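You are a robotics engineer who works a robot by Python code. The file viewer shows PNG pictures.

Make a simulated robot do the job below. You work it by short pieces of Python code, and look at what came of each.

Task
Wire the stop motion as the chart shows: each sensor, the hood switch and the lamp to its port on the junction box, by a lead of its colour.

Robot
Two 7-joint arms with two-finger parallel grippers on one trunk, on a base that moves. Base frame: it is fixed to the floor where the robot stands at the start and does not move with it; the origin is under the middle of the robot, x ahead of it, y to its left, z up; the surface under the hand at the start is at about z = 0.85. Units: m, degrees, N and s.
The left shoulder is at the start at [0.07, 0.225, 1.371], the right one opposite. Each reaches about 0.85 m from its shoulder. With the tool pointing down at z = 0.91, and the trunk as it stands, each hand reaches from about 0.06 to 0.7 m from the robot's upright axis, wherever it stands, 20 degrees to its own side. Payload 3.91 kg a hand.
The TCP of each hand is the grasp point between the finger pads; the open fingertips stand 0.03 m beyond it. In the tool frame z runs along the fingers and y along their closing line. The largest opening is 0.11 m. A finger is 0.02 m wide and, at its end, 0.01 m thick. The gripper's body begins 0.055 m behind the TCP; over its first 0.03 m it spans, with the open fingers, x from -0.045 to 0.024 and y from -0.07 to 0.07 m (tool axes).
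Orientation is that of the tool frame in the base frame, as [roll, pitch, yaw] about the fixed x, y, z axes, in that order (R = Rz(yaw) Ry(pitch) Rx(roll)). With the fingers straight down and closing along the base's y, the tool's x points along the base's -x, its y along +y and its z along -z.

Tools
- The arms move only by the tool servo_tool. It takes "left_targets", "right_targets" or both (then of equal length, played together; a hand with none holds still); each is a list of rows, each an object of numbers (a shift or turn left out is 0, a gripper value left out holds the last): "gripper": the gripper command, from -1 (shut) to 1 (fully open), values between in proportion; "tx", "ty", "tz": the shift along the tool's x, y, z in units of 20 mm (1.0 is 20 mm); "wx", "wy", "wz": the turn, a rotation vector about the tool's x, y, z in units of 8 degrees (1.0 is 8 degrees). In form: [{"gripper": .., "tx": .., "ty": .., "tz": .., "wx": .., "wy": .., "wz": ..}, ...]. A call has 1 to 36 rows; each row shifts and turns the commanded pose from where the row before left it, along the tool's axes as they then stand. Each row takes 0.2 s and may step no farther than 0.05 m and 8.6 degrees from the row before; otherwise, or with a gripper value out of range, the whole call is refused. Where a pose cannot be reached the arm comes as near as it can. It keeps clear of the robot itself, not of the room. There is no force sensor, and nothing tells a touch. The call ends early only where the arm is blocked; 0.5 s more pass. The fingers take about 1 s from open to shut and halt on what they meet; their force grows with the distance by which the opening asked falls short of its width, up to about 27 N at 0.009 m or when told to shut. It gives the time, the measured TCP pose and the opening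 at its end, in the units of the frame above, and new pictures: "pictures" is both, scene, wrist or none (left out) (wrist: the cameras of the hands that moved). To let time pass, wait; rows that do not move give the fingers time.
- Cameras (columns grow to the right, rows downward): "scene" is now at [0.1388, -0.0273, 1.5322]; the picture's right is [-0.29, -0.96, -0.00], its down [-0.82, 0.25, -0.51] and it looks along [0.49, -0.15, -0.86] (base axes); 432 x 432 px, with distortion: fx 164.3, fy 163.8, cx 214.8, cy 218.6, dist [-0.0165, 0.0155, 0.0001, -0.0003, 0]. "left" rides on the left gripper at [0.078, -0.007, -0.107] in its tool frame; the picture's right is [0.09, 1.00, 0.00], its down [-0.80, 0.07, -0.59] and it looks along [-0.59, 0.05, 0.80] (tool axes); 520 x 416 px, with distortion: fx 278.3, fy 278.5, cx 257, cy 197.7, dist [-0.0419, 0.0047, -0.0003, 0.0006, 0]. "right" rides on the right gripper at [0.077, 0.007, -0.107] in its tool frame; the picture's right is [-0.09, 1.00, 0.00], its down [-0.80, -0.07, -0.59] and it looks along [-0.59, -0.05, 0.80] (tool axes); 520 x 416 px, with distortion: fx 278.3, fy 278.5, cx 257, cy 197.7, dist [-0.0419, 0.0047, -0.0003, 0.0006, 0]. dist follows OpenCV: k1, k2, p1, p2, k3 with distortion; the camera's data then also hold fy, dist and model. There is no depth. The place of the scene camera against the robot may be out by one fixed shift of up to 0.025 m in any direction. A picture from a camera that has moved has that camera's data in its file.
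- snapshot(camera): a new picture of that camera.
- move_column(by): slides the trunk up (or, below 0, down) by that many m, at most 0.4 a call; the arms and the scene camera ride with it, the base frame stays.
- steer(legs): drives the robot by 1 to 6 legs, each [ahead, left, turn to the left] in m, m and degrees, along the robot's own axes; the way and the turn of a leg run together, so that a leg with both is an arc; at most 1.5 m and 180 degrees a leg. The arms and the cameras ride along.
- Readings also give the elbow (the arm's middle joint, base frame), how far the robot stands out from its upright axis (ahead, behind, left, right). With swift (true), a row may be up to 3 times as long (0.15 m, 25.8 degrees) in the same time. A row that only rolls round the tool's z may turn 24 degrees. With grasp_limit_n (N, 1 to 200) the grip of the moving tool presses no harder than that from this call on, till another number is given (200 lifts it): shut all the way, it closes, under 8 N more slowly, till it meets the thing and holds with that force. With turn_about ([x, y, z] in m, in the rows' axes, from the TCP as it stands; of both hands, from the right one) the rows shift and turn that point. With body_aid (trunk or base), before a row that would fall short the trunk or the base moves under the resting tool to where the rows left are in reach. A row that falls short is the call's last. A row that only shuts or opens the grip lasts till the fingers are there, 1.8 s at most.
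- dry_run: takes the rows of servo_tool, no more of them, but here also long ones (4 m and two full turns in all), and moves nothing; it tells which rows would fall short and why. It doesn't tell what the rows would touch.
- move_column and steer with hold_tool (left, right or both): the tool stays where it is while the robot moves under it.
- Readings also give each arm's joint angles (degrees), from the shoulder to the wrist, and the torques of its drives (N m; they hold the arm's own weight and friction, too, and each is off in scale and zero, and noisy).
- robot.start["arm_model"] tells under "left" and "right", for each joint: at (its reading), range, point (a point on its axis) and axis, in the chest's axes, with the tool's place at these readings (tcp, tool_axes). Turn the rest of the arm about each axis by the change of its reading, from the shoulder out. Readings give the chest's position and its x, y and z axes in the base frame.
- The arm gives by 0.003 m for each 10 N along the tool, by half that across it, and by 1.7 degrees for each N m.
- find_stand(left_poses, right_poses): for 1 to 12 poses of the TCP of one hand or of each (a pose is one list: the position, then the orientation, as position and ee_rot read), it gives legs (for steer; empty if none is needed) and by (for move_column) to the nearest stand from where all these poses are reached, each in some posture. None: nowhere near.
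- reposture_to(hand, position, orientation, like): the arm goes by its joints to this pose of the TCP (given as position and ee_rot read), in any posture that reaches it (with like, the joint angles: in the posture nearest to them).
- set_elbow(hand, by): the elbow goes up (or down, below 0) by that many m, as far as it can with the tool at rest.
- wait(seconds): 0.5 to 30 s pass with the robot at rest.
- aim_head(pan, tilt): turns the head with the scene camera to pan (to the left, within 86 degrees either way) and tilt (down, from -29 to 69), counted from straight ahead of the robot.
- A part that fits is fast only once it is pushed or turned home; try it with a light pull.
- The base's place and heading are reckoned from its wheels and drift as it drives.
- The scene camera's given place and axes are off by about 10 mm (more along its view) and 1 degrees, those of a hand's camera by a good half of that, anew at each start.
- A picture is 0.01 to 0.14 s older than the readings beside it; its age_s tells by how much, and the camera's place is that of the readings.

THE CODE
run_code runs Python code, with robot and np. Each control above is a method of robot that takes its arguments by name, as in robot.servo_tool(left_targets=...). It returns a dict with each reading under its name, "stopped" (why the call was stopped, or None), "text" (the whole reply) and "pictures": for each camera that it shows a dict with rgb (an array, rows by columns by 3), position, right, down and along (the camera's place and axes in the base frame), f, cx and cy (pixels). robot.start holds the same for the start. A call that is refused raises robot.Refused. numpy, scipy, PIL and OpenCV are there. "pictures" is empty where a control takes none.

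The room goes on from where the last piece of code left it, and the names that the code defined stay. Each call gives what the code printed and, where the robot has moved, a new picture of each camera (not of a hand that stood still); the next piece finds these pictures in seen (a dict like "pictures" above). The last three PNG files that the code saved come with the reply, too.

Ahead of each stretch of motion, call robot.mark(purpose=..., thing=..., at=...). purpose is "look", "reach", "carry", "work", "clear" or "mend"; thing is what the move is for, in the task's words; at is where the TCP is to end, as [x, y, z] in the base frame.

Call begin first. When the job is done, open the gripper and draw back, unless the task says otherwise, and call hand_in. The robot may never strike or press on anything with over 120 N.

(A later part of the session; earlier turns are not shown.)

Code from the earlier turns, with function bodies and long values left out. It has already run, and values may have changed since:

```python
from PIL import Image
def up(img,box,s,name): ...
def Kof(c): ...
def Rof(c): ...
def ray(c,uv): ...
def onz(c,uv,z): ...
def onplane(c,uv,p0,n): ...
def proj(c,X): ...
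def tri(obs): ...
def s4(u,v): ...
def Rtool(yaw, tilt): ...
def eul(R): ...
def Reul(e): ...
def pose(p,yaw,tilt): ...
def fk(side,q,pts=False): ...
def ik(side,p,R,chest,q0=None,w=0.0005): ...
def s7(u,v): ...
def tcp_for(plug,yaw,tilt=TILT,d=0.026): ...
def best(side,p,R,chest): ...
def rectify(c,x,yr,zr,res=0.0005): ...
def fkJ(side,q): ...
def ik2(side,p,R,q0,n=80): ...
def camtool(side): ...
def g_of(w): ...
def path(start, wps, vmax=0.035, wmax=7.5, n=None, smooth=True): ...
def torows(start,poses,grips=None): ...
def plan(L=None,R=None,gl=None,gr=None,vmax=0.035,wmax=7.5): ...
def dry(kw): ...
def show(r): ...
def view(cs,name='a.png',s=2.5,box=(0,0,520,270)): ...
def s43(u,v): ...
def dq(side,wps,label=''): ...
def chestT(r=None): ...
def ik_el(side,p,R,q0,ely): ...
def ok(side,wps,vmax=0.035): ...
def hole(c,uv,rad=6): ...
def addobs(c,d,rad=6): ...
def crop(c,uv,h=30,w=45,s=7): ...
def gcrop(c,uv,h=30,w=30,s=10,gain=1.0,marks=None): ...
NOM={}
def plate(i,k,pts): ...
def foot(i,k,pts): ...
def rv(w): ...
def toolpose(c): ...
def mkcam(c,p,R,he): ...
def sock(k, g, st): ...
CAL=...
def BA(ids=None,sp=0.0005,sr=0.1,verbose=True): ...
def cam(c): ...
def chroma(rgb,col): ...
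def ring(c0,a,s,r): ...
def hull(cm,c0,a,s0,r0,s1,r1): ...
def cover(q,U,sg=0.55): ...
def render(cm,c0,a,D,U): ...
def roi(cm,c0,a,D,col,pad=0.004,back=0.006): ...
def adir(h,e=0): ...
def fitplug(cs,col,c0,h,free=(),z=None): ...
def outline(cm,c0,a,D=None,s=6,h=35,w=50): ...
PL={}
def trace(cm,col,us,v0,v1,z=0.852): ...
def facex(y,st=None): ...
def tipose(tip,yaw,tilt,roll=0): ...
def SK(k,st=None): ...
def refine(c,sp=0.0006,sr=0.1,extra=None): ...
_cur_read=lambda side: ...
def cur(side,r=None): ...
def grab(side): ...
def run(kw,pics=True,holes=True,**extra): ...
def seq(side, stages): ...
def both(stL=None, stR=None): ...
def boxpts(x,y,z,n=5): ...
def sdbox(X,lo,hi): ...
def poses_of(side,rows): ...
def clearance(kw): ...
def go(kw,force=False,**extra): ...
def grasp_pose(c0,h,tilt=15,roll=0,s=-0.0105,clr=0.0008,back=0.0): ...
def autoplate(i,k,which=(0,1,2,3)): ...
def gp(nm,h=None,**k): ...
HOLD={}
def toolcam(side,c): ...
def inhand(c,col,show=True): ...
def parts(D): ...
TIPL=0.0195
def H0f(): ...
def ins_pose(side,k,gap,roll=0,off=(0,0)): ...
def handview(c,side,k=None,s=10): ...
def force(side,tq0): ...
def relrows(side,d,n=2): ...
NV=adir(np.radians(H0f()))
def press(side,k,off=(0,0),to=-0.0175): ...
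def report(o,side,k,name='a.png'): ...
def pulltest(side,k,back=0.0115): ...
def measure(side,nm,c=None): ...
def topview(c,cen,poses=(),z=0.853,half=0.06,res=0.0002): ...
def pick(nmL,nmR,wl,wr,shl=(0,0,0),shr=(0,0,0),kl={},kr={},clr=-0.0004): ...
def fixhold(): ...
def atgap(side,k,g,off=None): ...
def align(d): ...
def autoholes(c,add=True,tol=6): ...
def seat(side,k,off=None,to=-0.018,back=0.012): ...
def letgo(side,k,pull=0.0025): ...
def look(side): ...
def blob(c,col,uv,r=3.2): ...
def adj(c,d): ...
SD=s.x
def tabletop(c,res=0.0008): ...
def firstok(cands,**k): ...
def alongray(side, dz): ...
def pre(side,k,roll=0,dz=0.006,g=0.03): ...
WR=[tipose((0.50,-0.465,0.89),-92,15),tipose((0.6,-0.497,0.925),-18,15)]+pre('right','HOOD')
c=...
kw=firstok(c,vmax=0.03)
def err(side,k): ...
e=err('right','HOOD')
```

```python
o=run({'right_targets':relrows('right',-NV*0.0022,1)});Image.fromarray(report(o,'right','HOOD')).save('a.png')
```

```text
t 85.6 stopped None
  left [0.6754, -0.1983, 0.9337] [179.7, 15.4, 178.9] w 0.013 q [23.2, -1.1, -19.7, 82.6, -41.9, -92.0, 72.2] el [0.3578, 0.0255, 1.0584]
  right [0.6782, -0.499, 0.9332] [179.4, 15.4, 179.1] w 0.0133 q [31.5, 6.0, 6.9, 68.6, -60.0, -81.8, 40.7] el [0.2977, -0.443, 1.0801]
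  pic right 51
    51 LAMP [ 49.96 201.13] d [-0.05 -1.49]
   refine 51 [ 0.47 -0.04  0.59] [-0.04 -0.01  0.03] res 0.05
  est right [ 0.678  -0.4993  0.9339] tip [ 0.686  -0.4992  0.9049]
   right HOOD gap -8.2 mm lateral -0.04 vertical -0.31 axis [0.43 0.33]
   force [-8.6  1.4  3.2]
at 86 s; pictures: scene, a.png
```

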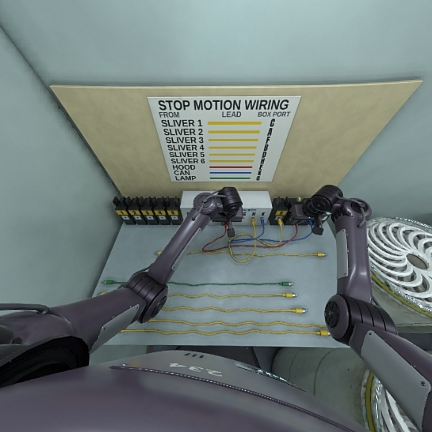

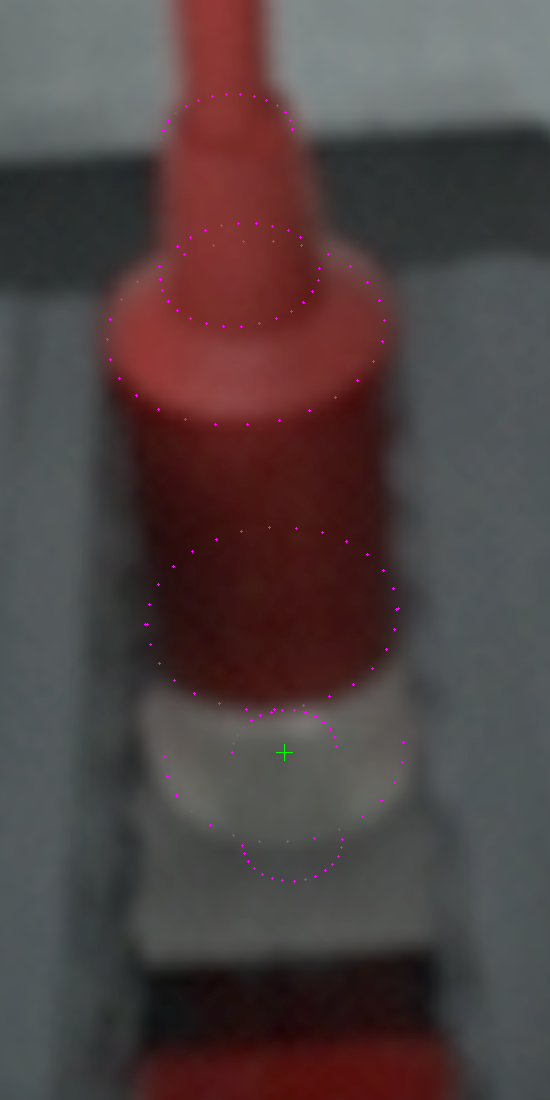

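```python
w0=letgo('right','HOOD',0.003)
hr=gp('y2R',back=0.024)
WR=[w0,tipose((0.6,-0.555,0.94),-45,15),hr]
robot.mark(purpose="clear",thing="red plug in the hood switch",at=list(map(float,WR[-1][0])))
o=go({'right_targets':seq('right',[(None,0,g_of(0.028)),(WR,0.03,None)])})
c=look('left');Image.fromarray(handview(c,'left','E')).save('b.png')
```

```text
clear right {('body', 'fork'): (np.float64(0.0133), 0)}
  hands 0.179
DRY every row is in reach
t 89.7 stopped None
  left [0.6731, -0.198, 0.9341] [179.7, 15.4, 178.9] w 0.0129 q [23.3, -1.2, -19.6, 82.5, -41.9, -92.1, 72.1] el [0.3605, 0.0228, 1.0564]
  right [0.5539, -0.5714, 0.9069] [-179.6, 15.3, 88.1] w 0.0282 q [13.5, 11.5, 3.5, 88.0, -29.1, -99.4, 102.7] el [0.2108, -0.4519, 1.0441]
  pic right 52
  est right [ 0.5538 -0.5711  0.9069] tip [ 0.5533 -0.579   0.8779]
    53 A [494.79 222.22] d [ 3.23 -1.41]
    53 B [439.23 218.77] d [ 2.67 -1.47]
    53 C [380.6  215.16] d [ 2.14 -1.44]
    53 F [190.13 203.01] d [ 0.58 -1.44]
    53 G [124.06 198.72] d [ 0.02 -1.39]
   refine 53 [ 1.75 -0.51 -0.16] [-0.02 -0.02 -0.11] res 0.11
   left E gap 2.5 mm lateral 0.52 vertical 0.20 axis [0.11 0.17]
at 90 s; pictures: scene, right, a.png, b.png
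```

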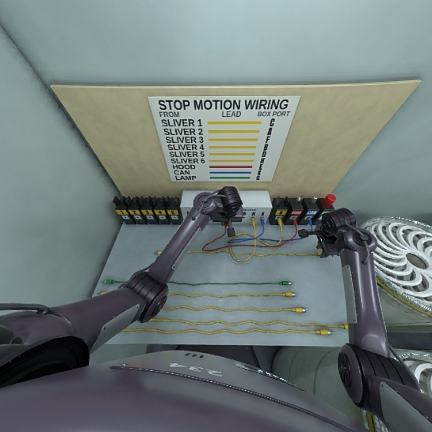

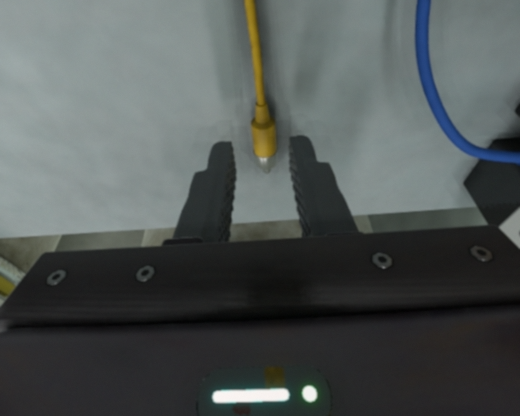

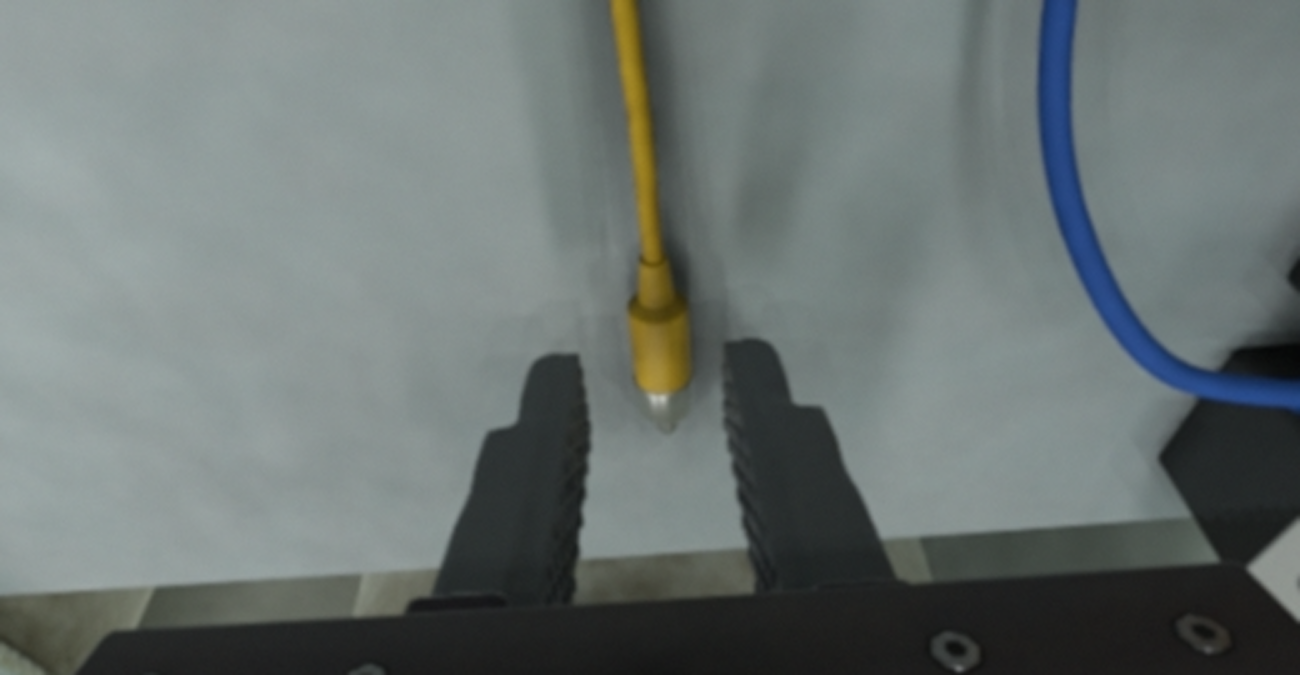

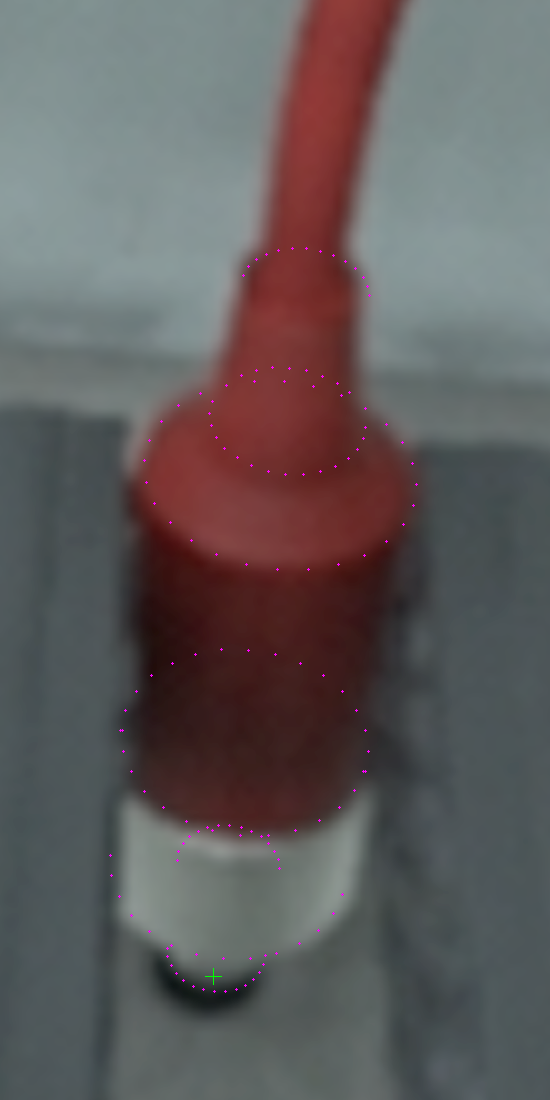

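```python
robot.mark(purpose="work",thing="red plug into port E",at=list(map(float,atgap('left','E',-0.0085)[0])))
o=seat('left','E',to=-0.018,back=0.0135)
Sn=adj(robot.snapshot(camera='scene')['pictures']['scene'],SD);Image.fromarray(tabletop(Sn)).save('b.png')
```

```text
DRY every row is in reach
t 92.1 stopped None
  left [0.6835, -0.1994, 0.9346] [-179.9, 15.9, 179.0] w 0.0129 q [24.6, -0.6, -20.1, 81.1, -41.0, -90.6, 71.7] el [0.3681, 0.0248, 1.0614]
  right [0.555, -0.5705, 0.906] [-179.5, 15.3, 88.1] w 0.0282 q [13.3, 11.4, 3.6, 88.2, -29.2, -99.4, 102.6] el [0.2083, -0.4532, 1.0443]
  pic left 54
    54 B [451.11 210.38] d [ 1.85 -0.21]
    54 C [389.46 206.  ] d [ 1.23 -0.26]
    54 D [324.68 201.45] d [ 0.58 -0.26]
    54 F [188.75 191.81] d [-0.46 -0.29]
    54 G [119.2  186.88] d [-1.07 -0.3 ]
   refine 54 [ 1.18  0.04 -0.72] [-0.02 -0.   -0.06] res 0.12
  est left [ 0.6852 -0.1994  0.9335] tip [ 0.6934 -0.1996  0.9046]
   left E gap -8.6 mm lateral 0.11 vertical -0.29 axis [0.12 0.69]
   force [-8.6 -0.6 -0.4]
at 92 s; pictures: scene, left, a.png, b.png
```

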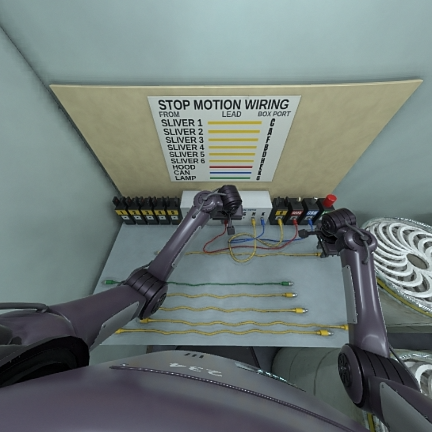

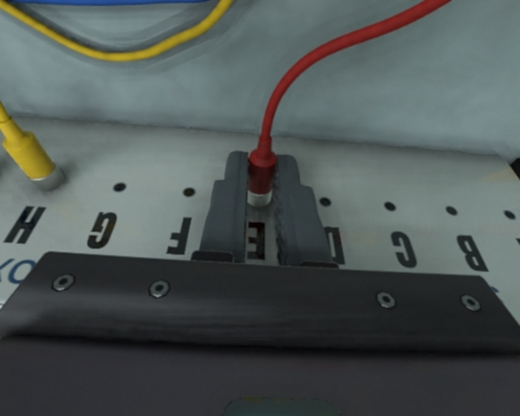

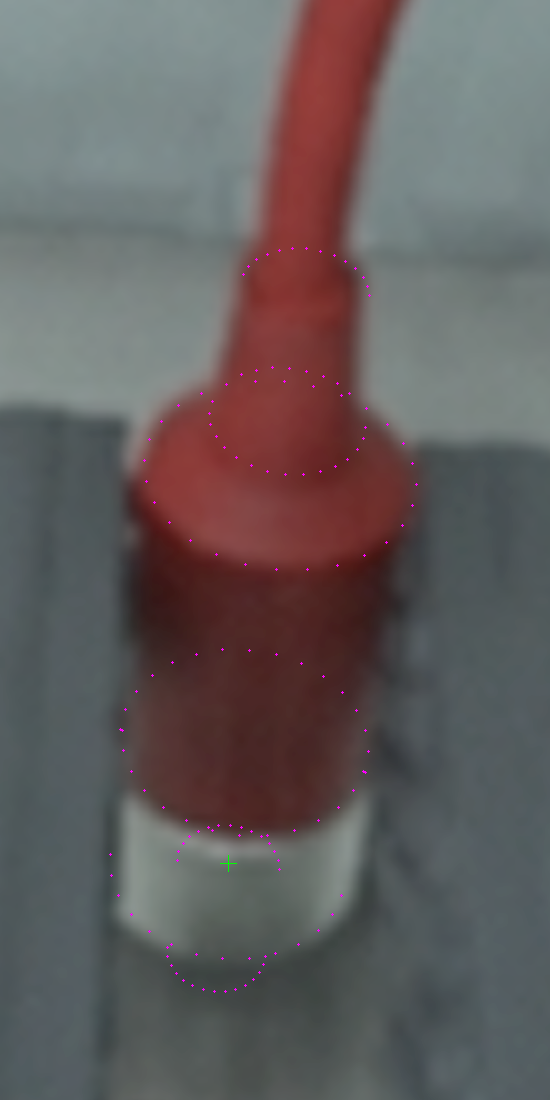

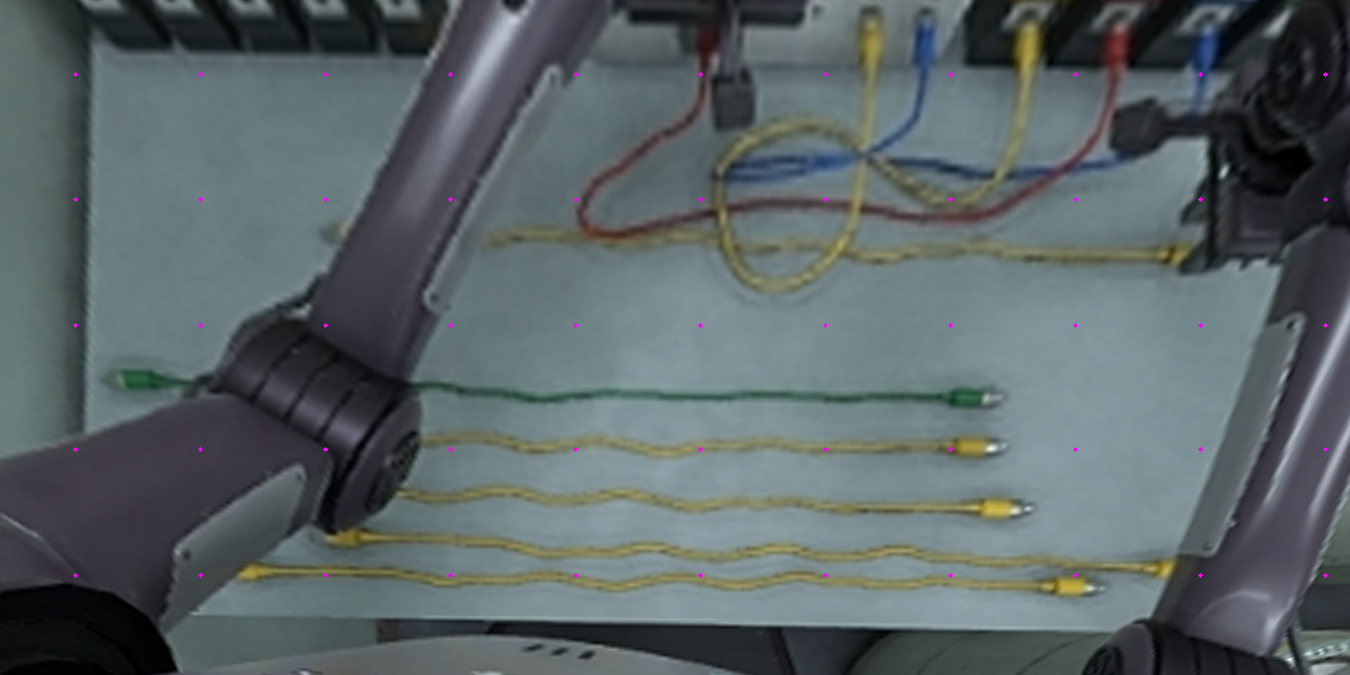

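```python
w0=letgo('left','E',0.003)
hl=gp('y2L',back=0.024)
def firstok_seq(side,cands,g=0.028,vm=0.033):
    for i,W in enumerate(cands):
        kw={side+'_targets':seq(side,[(None,0,g_of(g)),(W,vm,None)])}; d=robot.dry_run(**kw)
        if 'every' in d['text']: print('cand',i); return kw
        print(i,d['text'][:150])
kw=firstok_seq('left',[[w0,tipose((x,-0.06,z),h,15),hl] for x,z,h in((0.61,0.94,45),(0.63,0.935,45),(0.63,0.935,60),(0.6,0.935,30))])
robot.mark(purpose="reach",thing="plugs of the second yellow lead",at=list(map(float,gp('y2L')[0])))
if kw:
    o=go(kw)
    a=measure('left','y2L',o['left']);b=measure('right','y2R')
    Image.fromarray(np.hstack([topview(a,PL['y2L'][0],[(gp('y2L'),0.028)]),topview(b,PL['y2R'][0],[(gp('y2R'),0.028)])])).save('b.png')
```

```text
cand 0
  clear left {('body', 'box'): (np.float64(0.0187), 0), ('body', 'fork'): (np.float64(0.0135), 0)}
  hands 0.187
DRY every row is in reach
t 96.3 stopped None
  left [0.5706, 0.0603, 0.9074] [179.3, 15.1, -92.4] w 0.0283 q [-5.9, 8.3, 2.6, 109.9, -21.0, -107.9, 118.0] el [0.2306, 0.1088, 1.026]
  right [0.5546, -0.5688, 0.9072] [-179.6, 15.4, 88.1] w 0.0282 q [13.6, 11.5, 3.4, 87.8, -29.1, -99.3, 102.7] el [0.2113, -0.4524, 1.0444]
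  pic left 55
  est left [0.57   0.0597 0.9074] tip [0.57   0.0675 0.8784]
y2L [0.572  0.0831 0.857 ] 88.7 rms 0.063 moved [ 0.6  0.3 -0. ] 0.7
y2R [ 0.5547 -0.5932  0.857 ] -92.0 rms 0.074 moved [0.2 0.9 0. ] -0.1
at 96 s; pictures: scene, left, a.png, b.png
```

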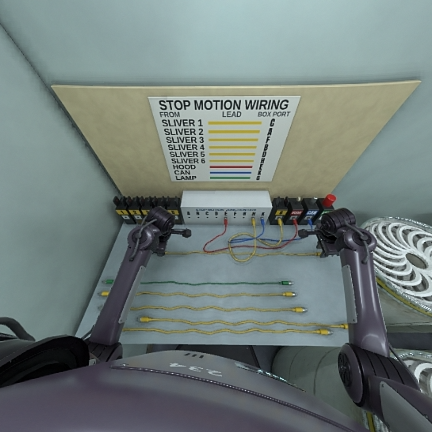

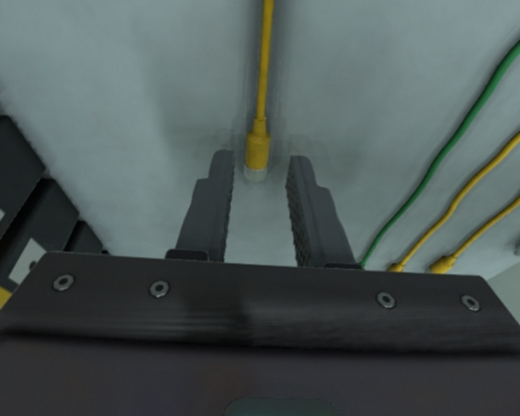

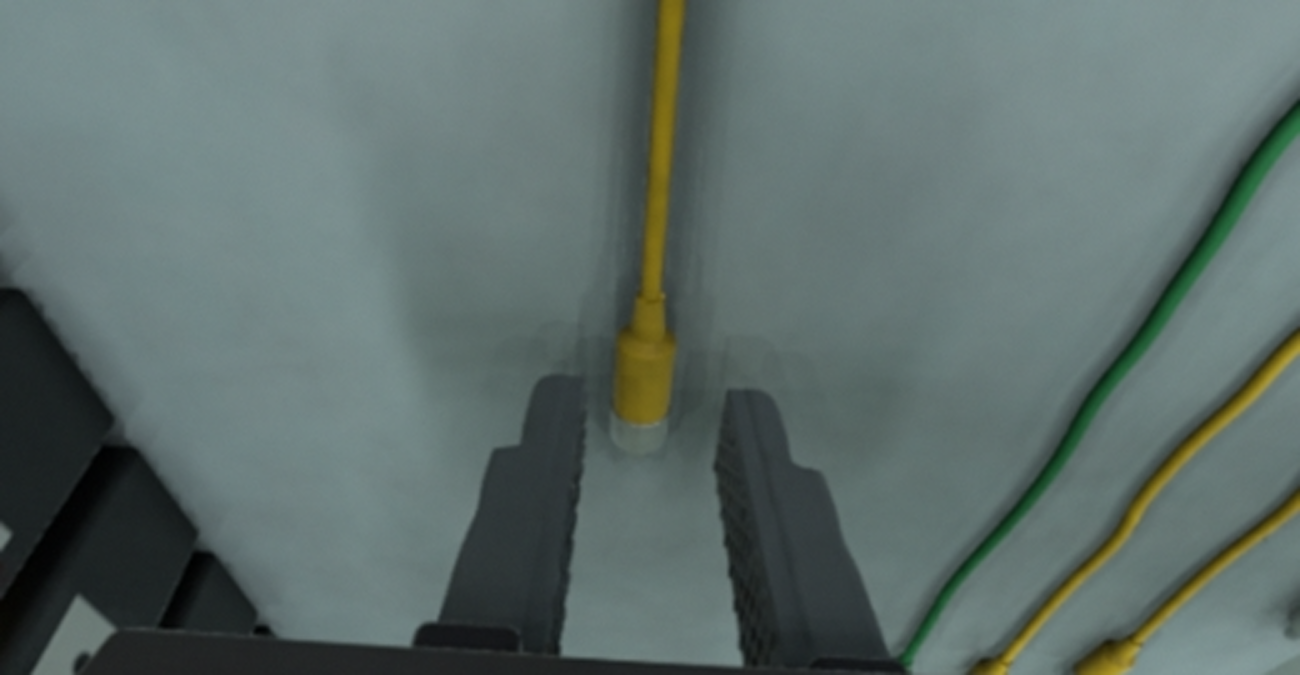

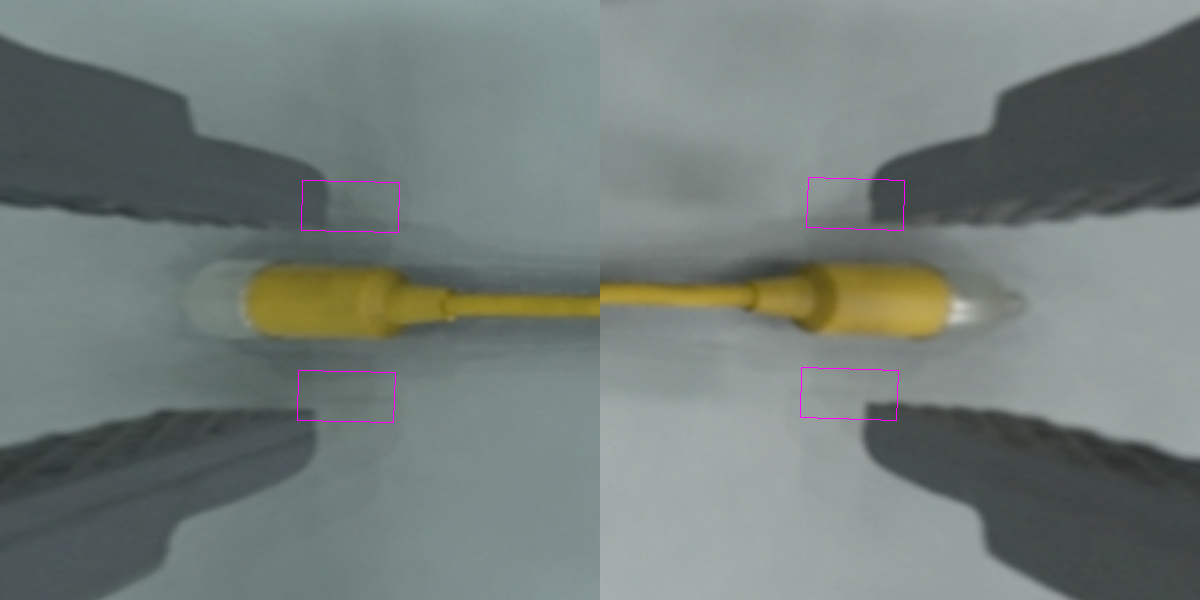

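```python
o=pick('y2L','y2R',None,None,clr=0.0)
```

```text
clear left {}
  clear right {}
  hands 0.355
DRY every row is in reach
t 98.5 stopped None
  left [0.5703, 0.0657, 0.8815] [180.0, 15.0, -91.2] w 0.0129 q [-7.0, 10.1, 1.8, 106.6, -20.1, -103.1, 119.9] el [0.2231, 0.121, 1.0263]
  right [0.5542, -0.5767, 0.8821] [-179.9, 14.9, 88.1] w 0.013 q [13.5, 13.1, 2.2, 83.6, -28.1, -94.4, 102.9] el [0.2096, -0.4601, 1.0459]
  pic left 57
  est left [0.5704 0.0654 0.8815] tip [0.5706 0.0732 0.8526]
  pic right 58
  est right [ 0.5545 -0.577   0.8823] tip [ 0.5542 -0.5846  0.8533]
aim [0.5716 0.066  0.8818] [ 0.5552 -0.576   0.8818]
left boundary in tool [-0.0109  0.0006  0.0283] axis [-0.966   0.0155  0.2581] dh 0.88 rms 0.113 free z 0.8590064389365325
right boundary in tool [-0.0104 -0.0007  0.0289] axis [-0.9663 -0.0214  0.2565] dh -1.25 rms 0.117 free z 0.8605072784051017
at 99 s; pictures: scene, right, left, a.png, b.png
```

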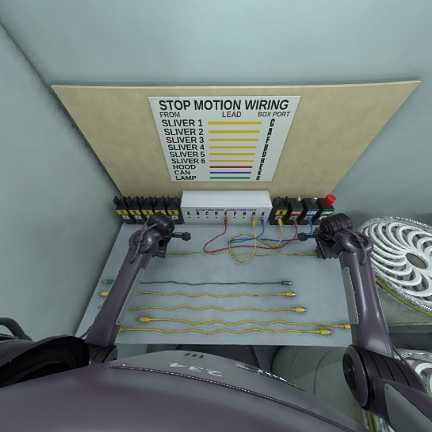

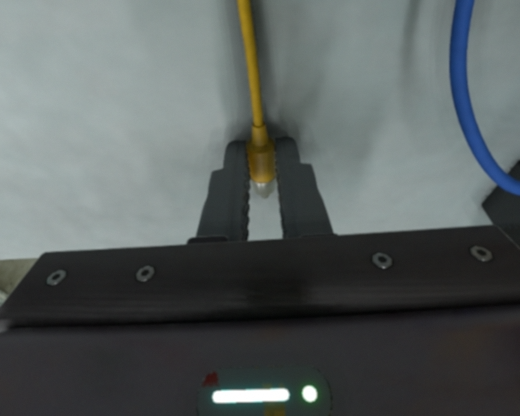

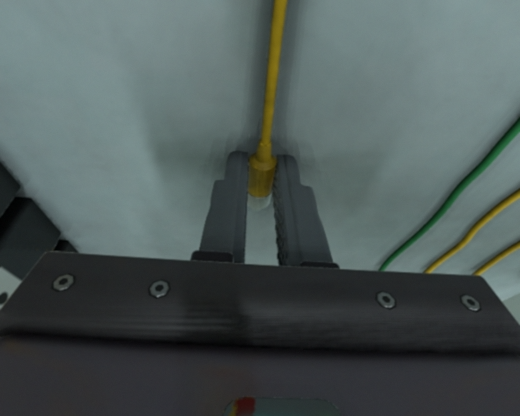

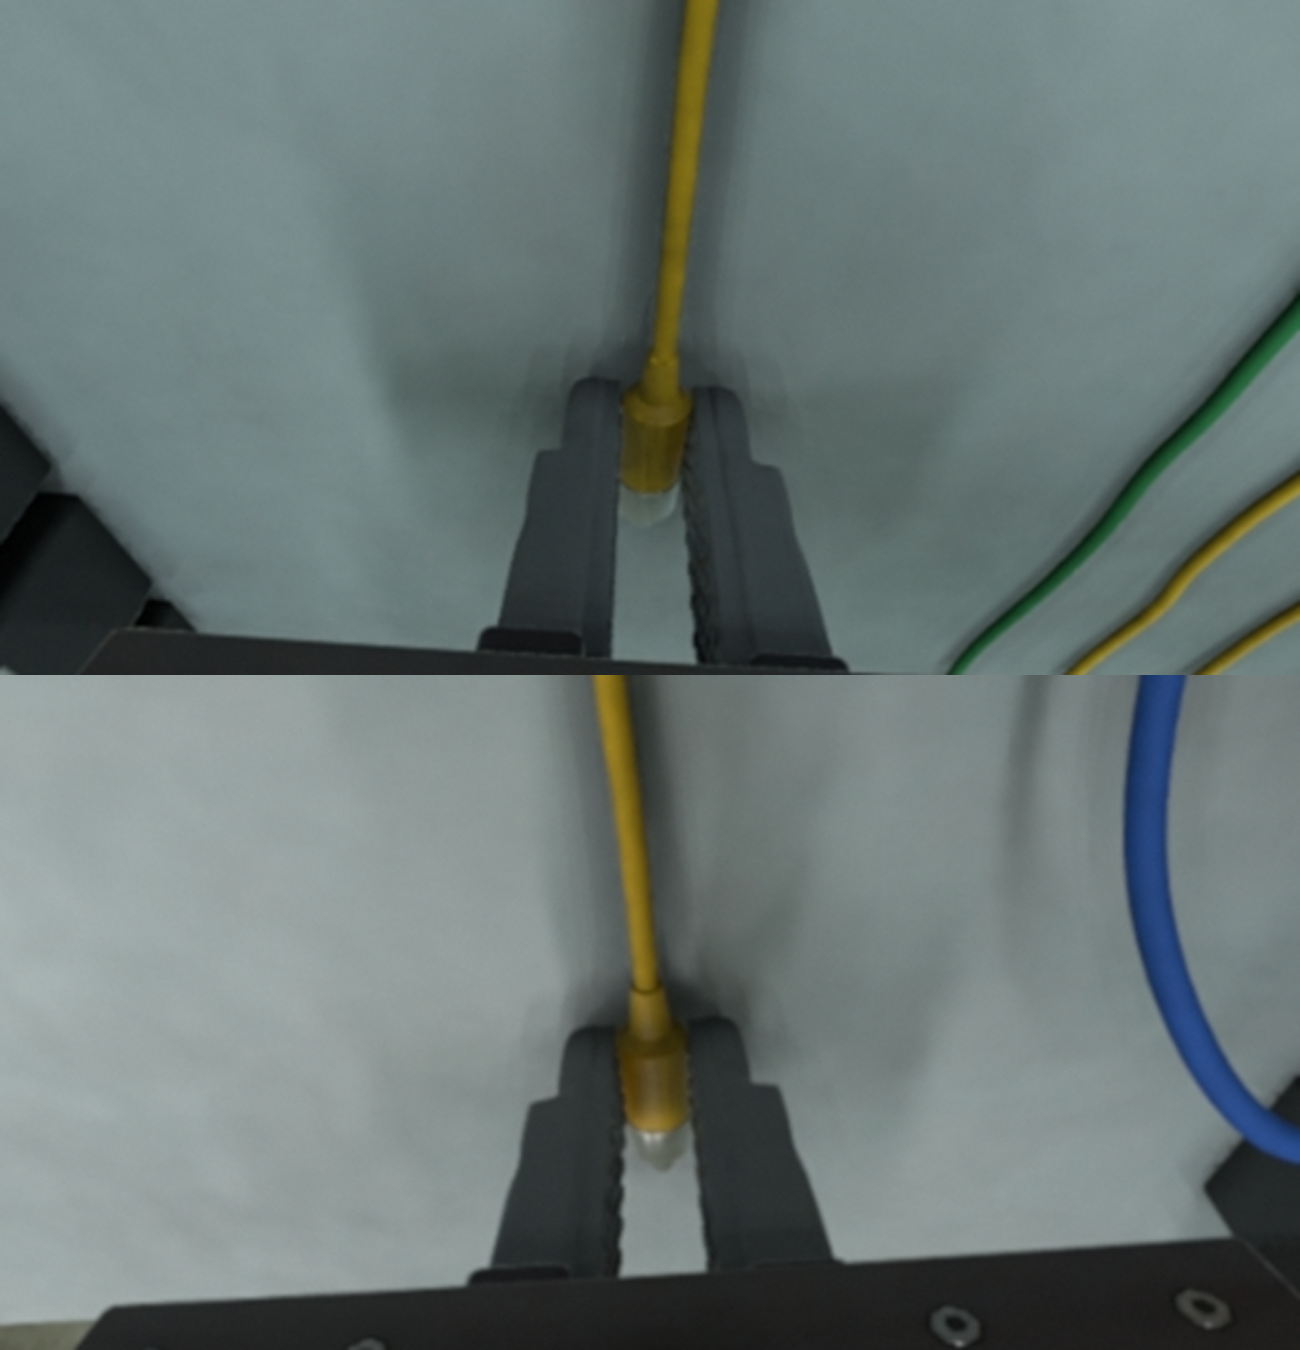

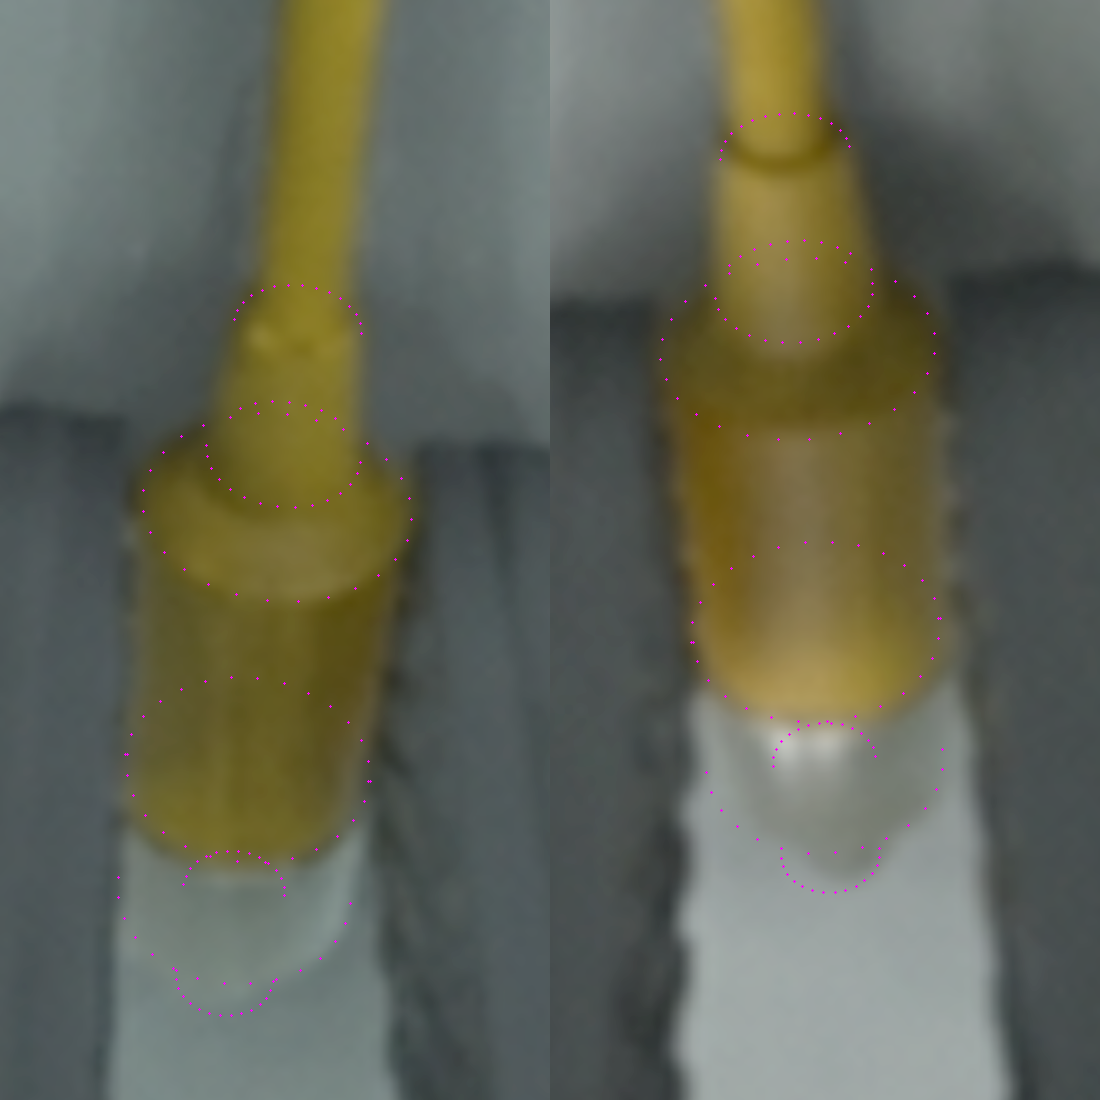

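```python
fixhold()
c=[]
for xr,zr,hr_ in((0.57,0.965,-45),(0.6,0.955,-45),(0.6,0.955,-30)):
  for hl_ in(35,15):
    c.append(([tipose((0.565,0.07,0.89),82,15),tipose((0.6,0.115,0.915),hl_,15)]+pre('left','3',dz=0.002),[tipose((0.545,-0.57,0.895),-85,15),tipose((xr,-0.42,zr),hr_,15),tipose((0.635,-0.26,0.945),-8,15)]+pre('right','F',dz=0.012,g=0.026)))
kw=firstok(c,vmax=0.03)
robot.mark(purpose="carry",thing="yellow lead to sliver sensor 3 and port F",at=list(map(float,c[0][0][-1][0])))
if kw:
    o=go(kw);Image.fromarray(np.hstack([handview(o['left'],'left','3'),handview(o['right'],'right','F')])).save('b.png')
```

```text
cand 0
  clear left {}
  clear right {}
  hands 0.259
DRY every row is in reach
t 102.8 stopped None
  left [0.6697, 0.1368, 0.9351] [179.7, 15.0, 178.7] w 0.013 q [12.1, -3.9, 38.2, 99.3, -52.8, -94.7, 24.7] el [0.3054, 0.0438, 1.0361]
  right [0.6661, -0.2374, 0.934] [-179.9, 14.8, 178.4] w 0.013 q [28.0, -6.6, -24.9, 74.2, -42.1, -86.8, 57.5] el [0.2981, -0.3683, 1.0715]
  pic left 59
    59 5 [ 83.13 205.84] d [-0.76 -0.41]
    59 4 [169.63 211.48] d [-0.1  -0.31]
    59 3 [255.55 216.82] d [ 0.59 -0.31]
    59 2 [338.95 221.95] d [ 1.28 -0.18]
    59 1 [418.23 226.63] d [ 1.97 -0.12]
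   refine 59 [ 1.32 -0.3  -0.69] [-0.03  0.   -0.02] res 0.11
  est left [0.671  0.1357 0.9346] tip [0.6788 0.1356 0.9057]
  pic right 60
    60 C [458.9  189.58] d [0.56 0.37]
    60 D [393.92 194.2 ] d [0.34 0.34]
    60 F [264.06 203.24] d [-0.27  0.21]
   refine 60 [ 0.38  0.12 -0.47] [-0.05  0.01  0.01] res 0.09
  est right [ 0.6671 -0.2377  0.9342] tip [ 0.6748 -0.2379  0.9052]
   left 3 gap 10.9 mm lateral -0.42 vertical 0.58 axis [-0.05  0.04]
   right F gap 7.1 mm lateral 0.56 vertical -0.64 axis [-0.33  0.07]
at 103 s; pictures: scene, right, left, a.png, b.png
```

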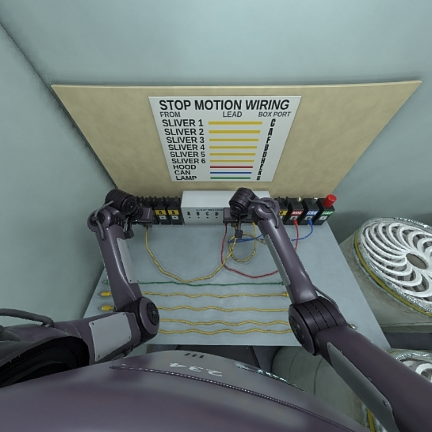

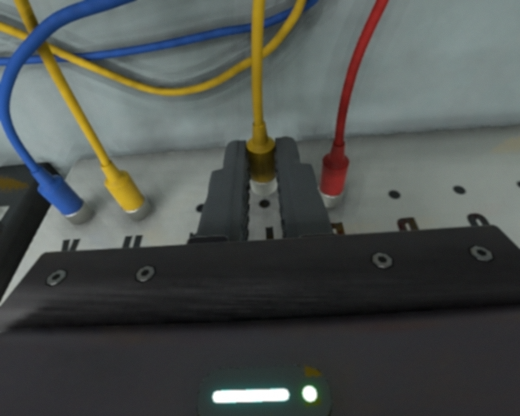

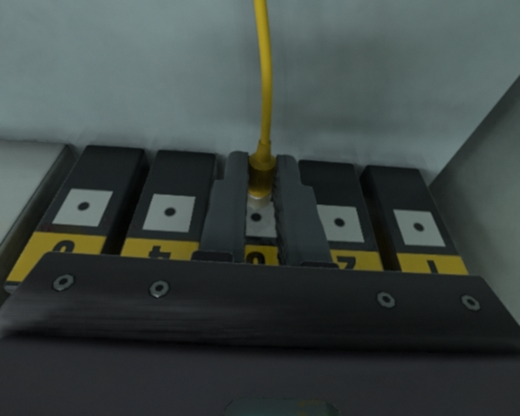

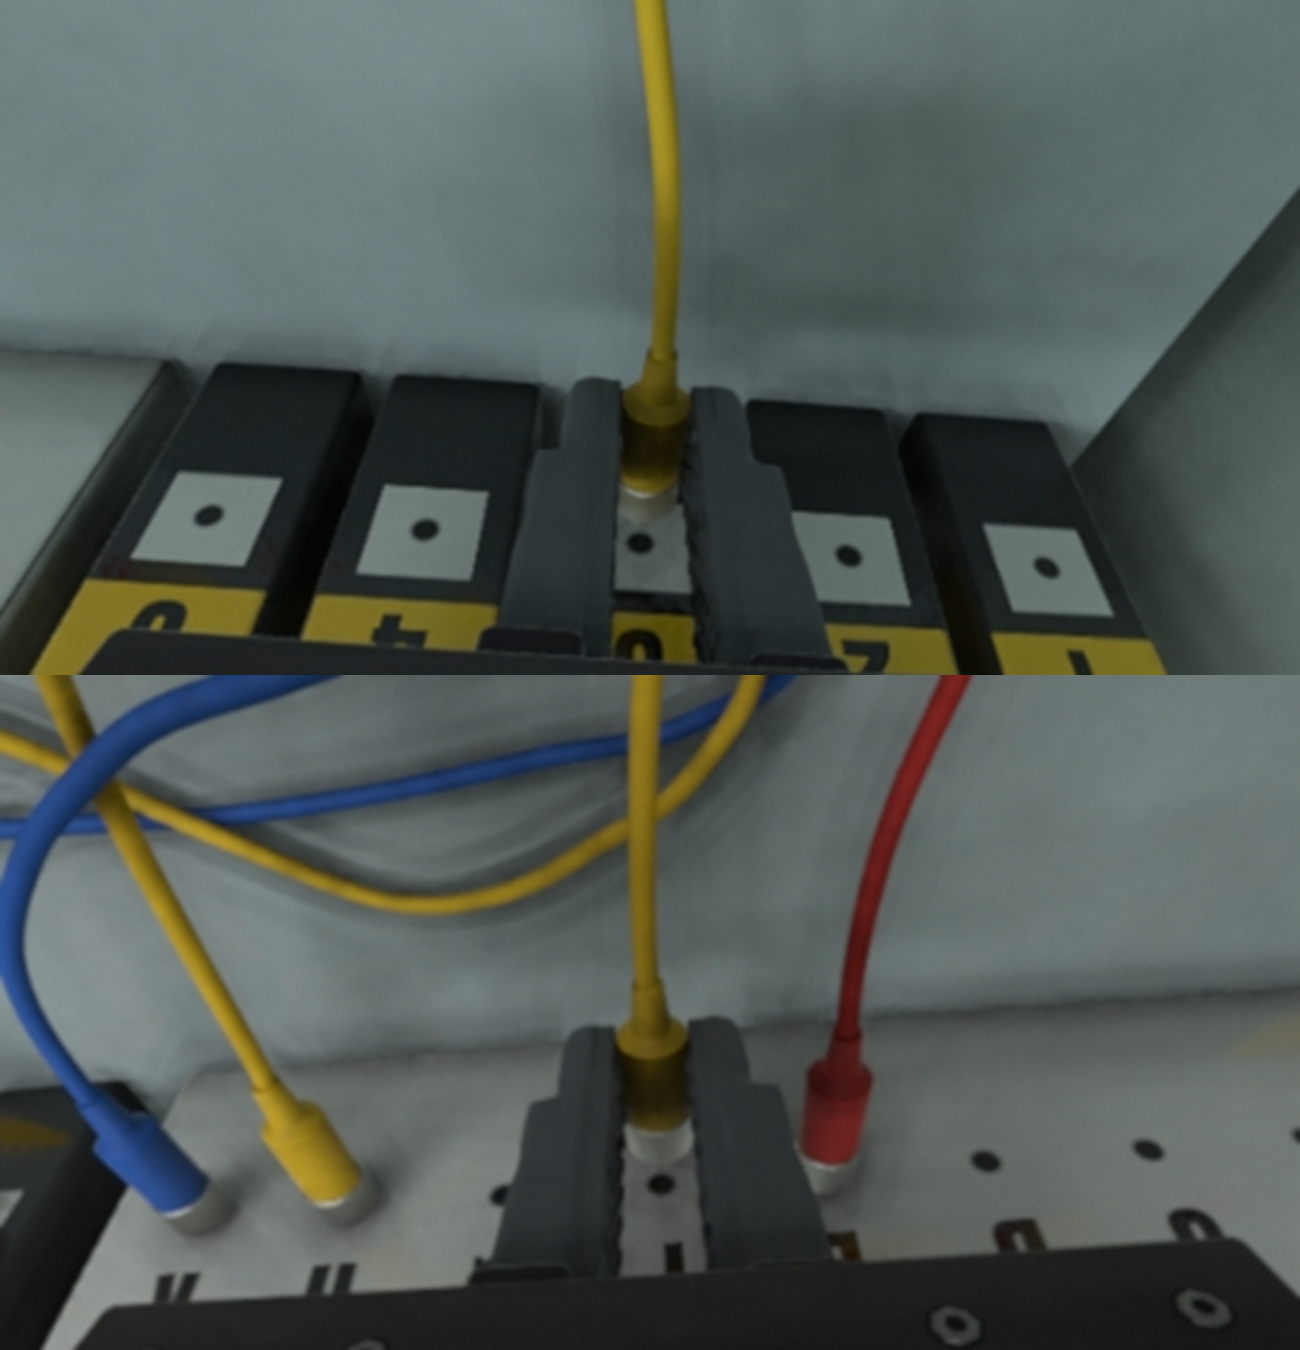

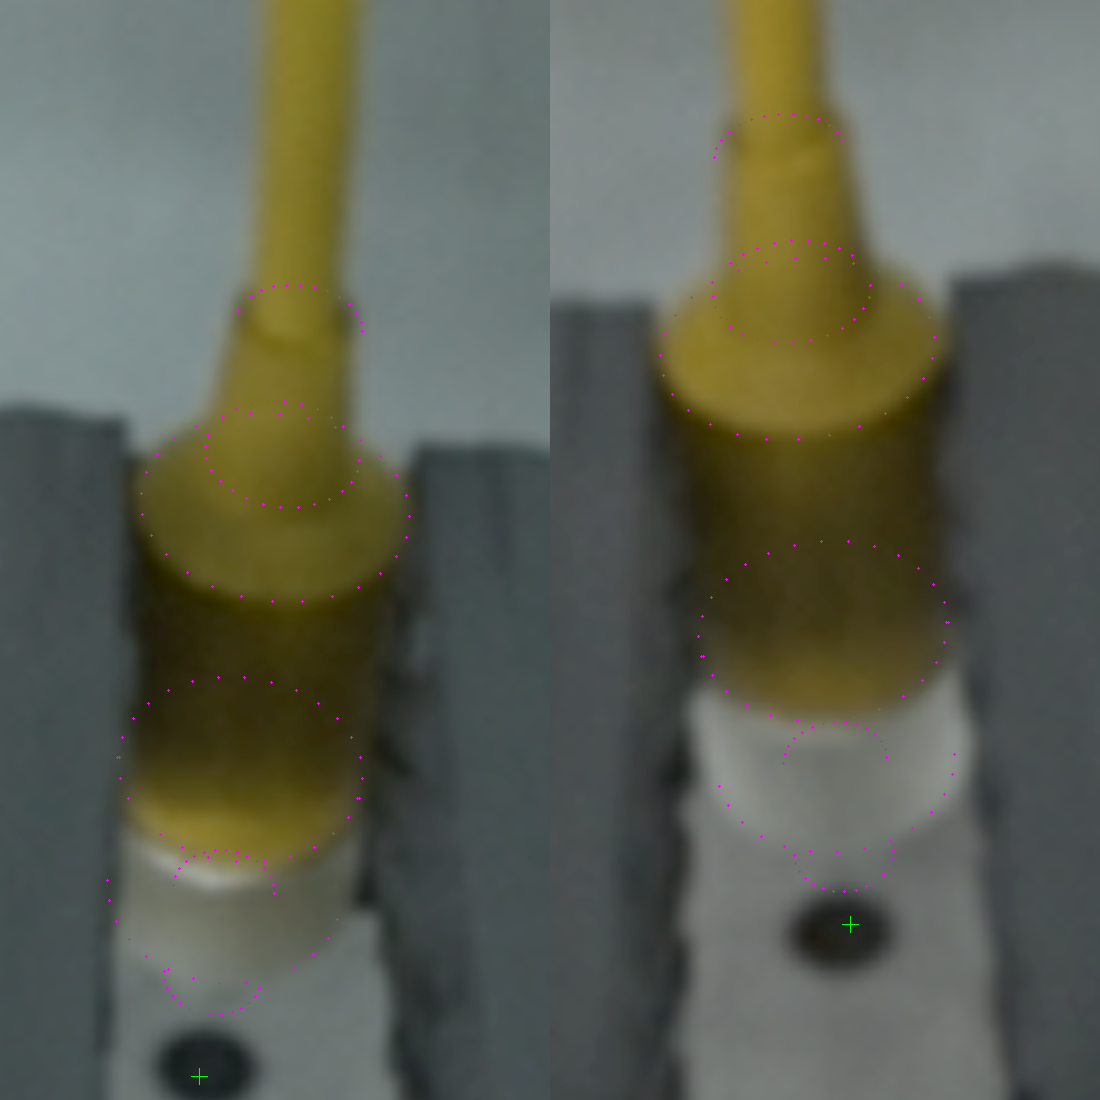

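```python
robot.mark(purpose="work",thing="yellow plug into port F",at=list(map(float,atgap('right','F',-0.0085)[0])))
def align(d):
    kw={}
    for s,k in d.items():
        g0=err(s,k)[0]; kw[s+'_targets']=torows(cur(s),[atgap(s,k,(g0+0.0028)/2-0.0008),atgap(s,k,0.0028)])
    o=run(kw); Image.fromarray(np.hstack([handview(o[s],s,k) for s,k in d.items()])).save('b.png'); return o
o=align({'left':'3','right':'F'})
e=err('right','F')
if np.hypot(e[1],e[2])<0.0013: o=seat('right','F',back=0.0132)
```

```text
t 103.7 stopped None
  left [0.6787, 0.1365, 0.9346] [179.7, 15.0, 178.7] w 0.013 q [13.0, -2.7, 37.3, 97.6, -52.2, -94.3, 25.1] el [0.3123, 0.0455, 1.0363]
  right [0.6701, -0.2384, 0.9355] [-179.9, 14.8, 178.4] w 0.013 q [28.5, -6.7, -24.6, 73.7, -42.0, -86.7, 57.2] el [0.2981, -0.3655, 1.0726]
  pic left 61
    61 5 [ 77.38 197.61] d [1.23 0.46]
    61 4 [167.04 203.51] d [1.3  0.54]
    61 2 [342.54 214.65] d [1.57 0.64]
    61 1 [424.59 219.74] d [1.93 0.72]
   refine 61 [ 0.12 -0.85 -0.48] [-0.07  0.01 -0.04] res 0.11
  est left [0.6794 0.1358 0.9346] tip [0.6871 0.1357 0.9057]
  pic right 62
    62 C [462.64 184.95] d [1.75 0.4 ]
    62 D [397.02 189.52] d [1.53 0.36]
   refine 62 [ 0.15 -0.67 -0.46] [-0.04  0.01 -0.02] res 0.04
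  est right [ 0.6701 -0.2392  0.9354] tip [ 0.6778 -0.2394  0.9064]
   left 3 gap 2.5 mm lateral -0.17 vertical 0.57 axis [-0.04  0.03]
   right F gap 4.1 mm lateral -0.81 vertical 0.50 axis [-0.29 -0.02]
DRY every row is in reach
t 105.9 stopped None
  left [0.68, 0.136, 0.9359] [179.7, 14.9, 178.7] w 0.013 q [13.0, -2.8, 37.4, 97.8, -52.2, -94.3, 25.0] el [0.3126, 0.0442, 1.0339]
  right [0.6823, -0.2387, 0.9339] [-180.0, 15.5, 178.5] w 0.013 q [30.3, -6.6, -25.5, 71.3, -40.7, -85.1, 56.6] el [0.3079, -0.366, 1.0765]
  pic right 63
    63 C [472.86 171.3 ] d [0.77 1.15]
    63 D [403.15 176.21] d [0.59 1.13]
    63 G [195.94 191.25] d [0.13 1.21]
   refine 63 [-0.17 -0.11 -0.74] [-0.01  0.01 -0.02] res 0.04
  est right [ 0.6826 -0.2388  0.9342] tip [ 0.6906 -0.2391  0.9053]
   right F gap -8.7 mm lateral -0.12 vertical -0.37 axis [-0.28  0.63]
   force [-9.5 -0.6  3.7]
at 106 s; pictures: scene, right, left, b.png, a.png
```

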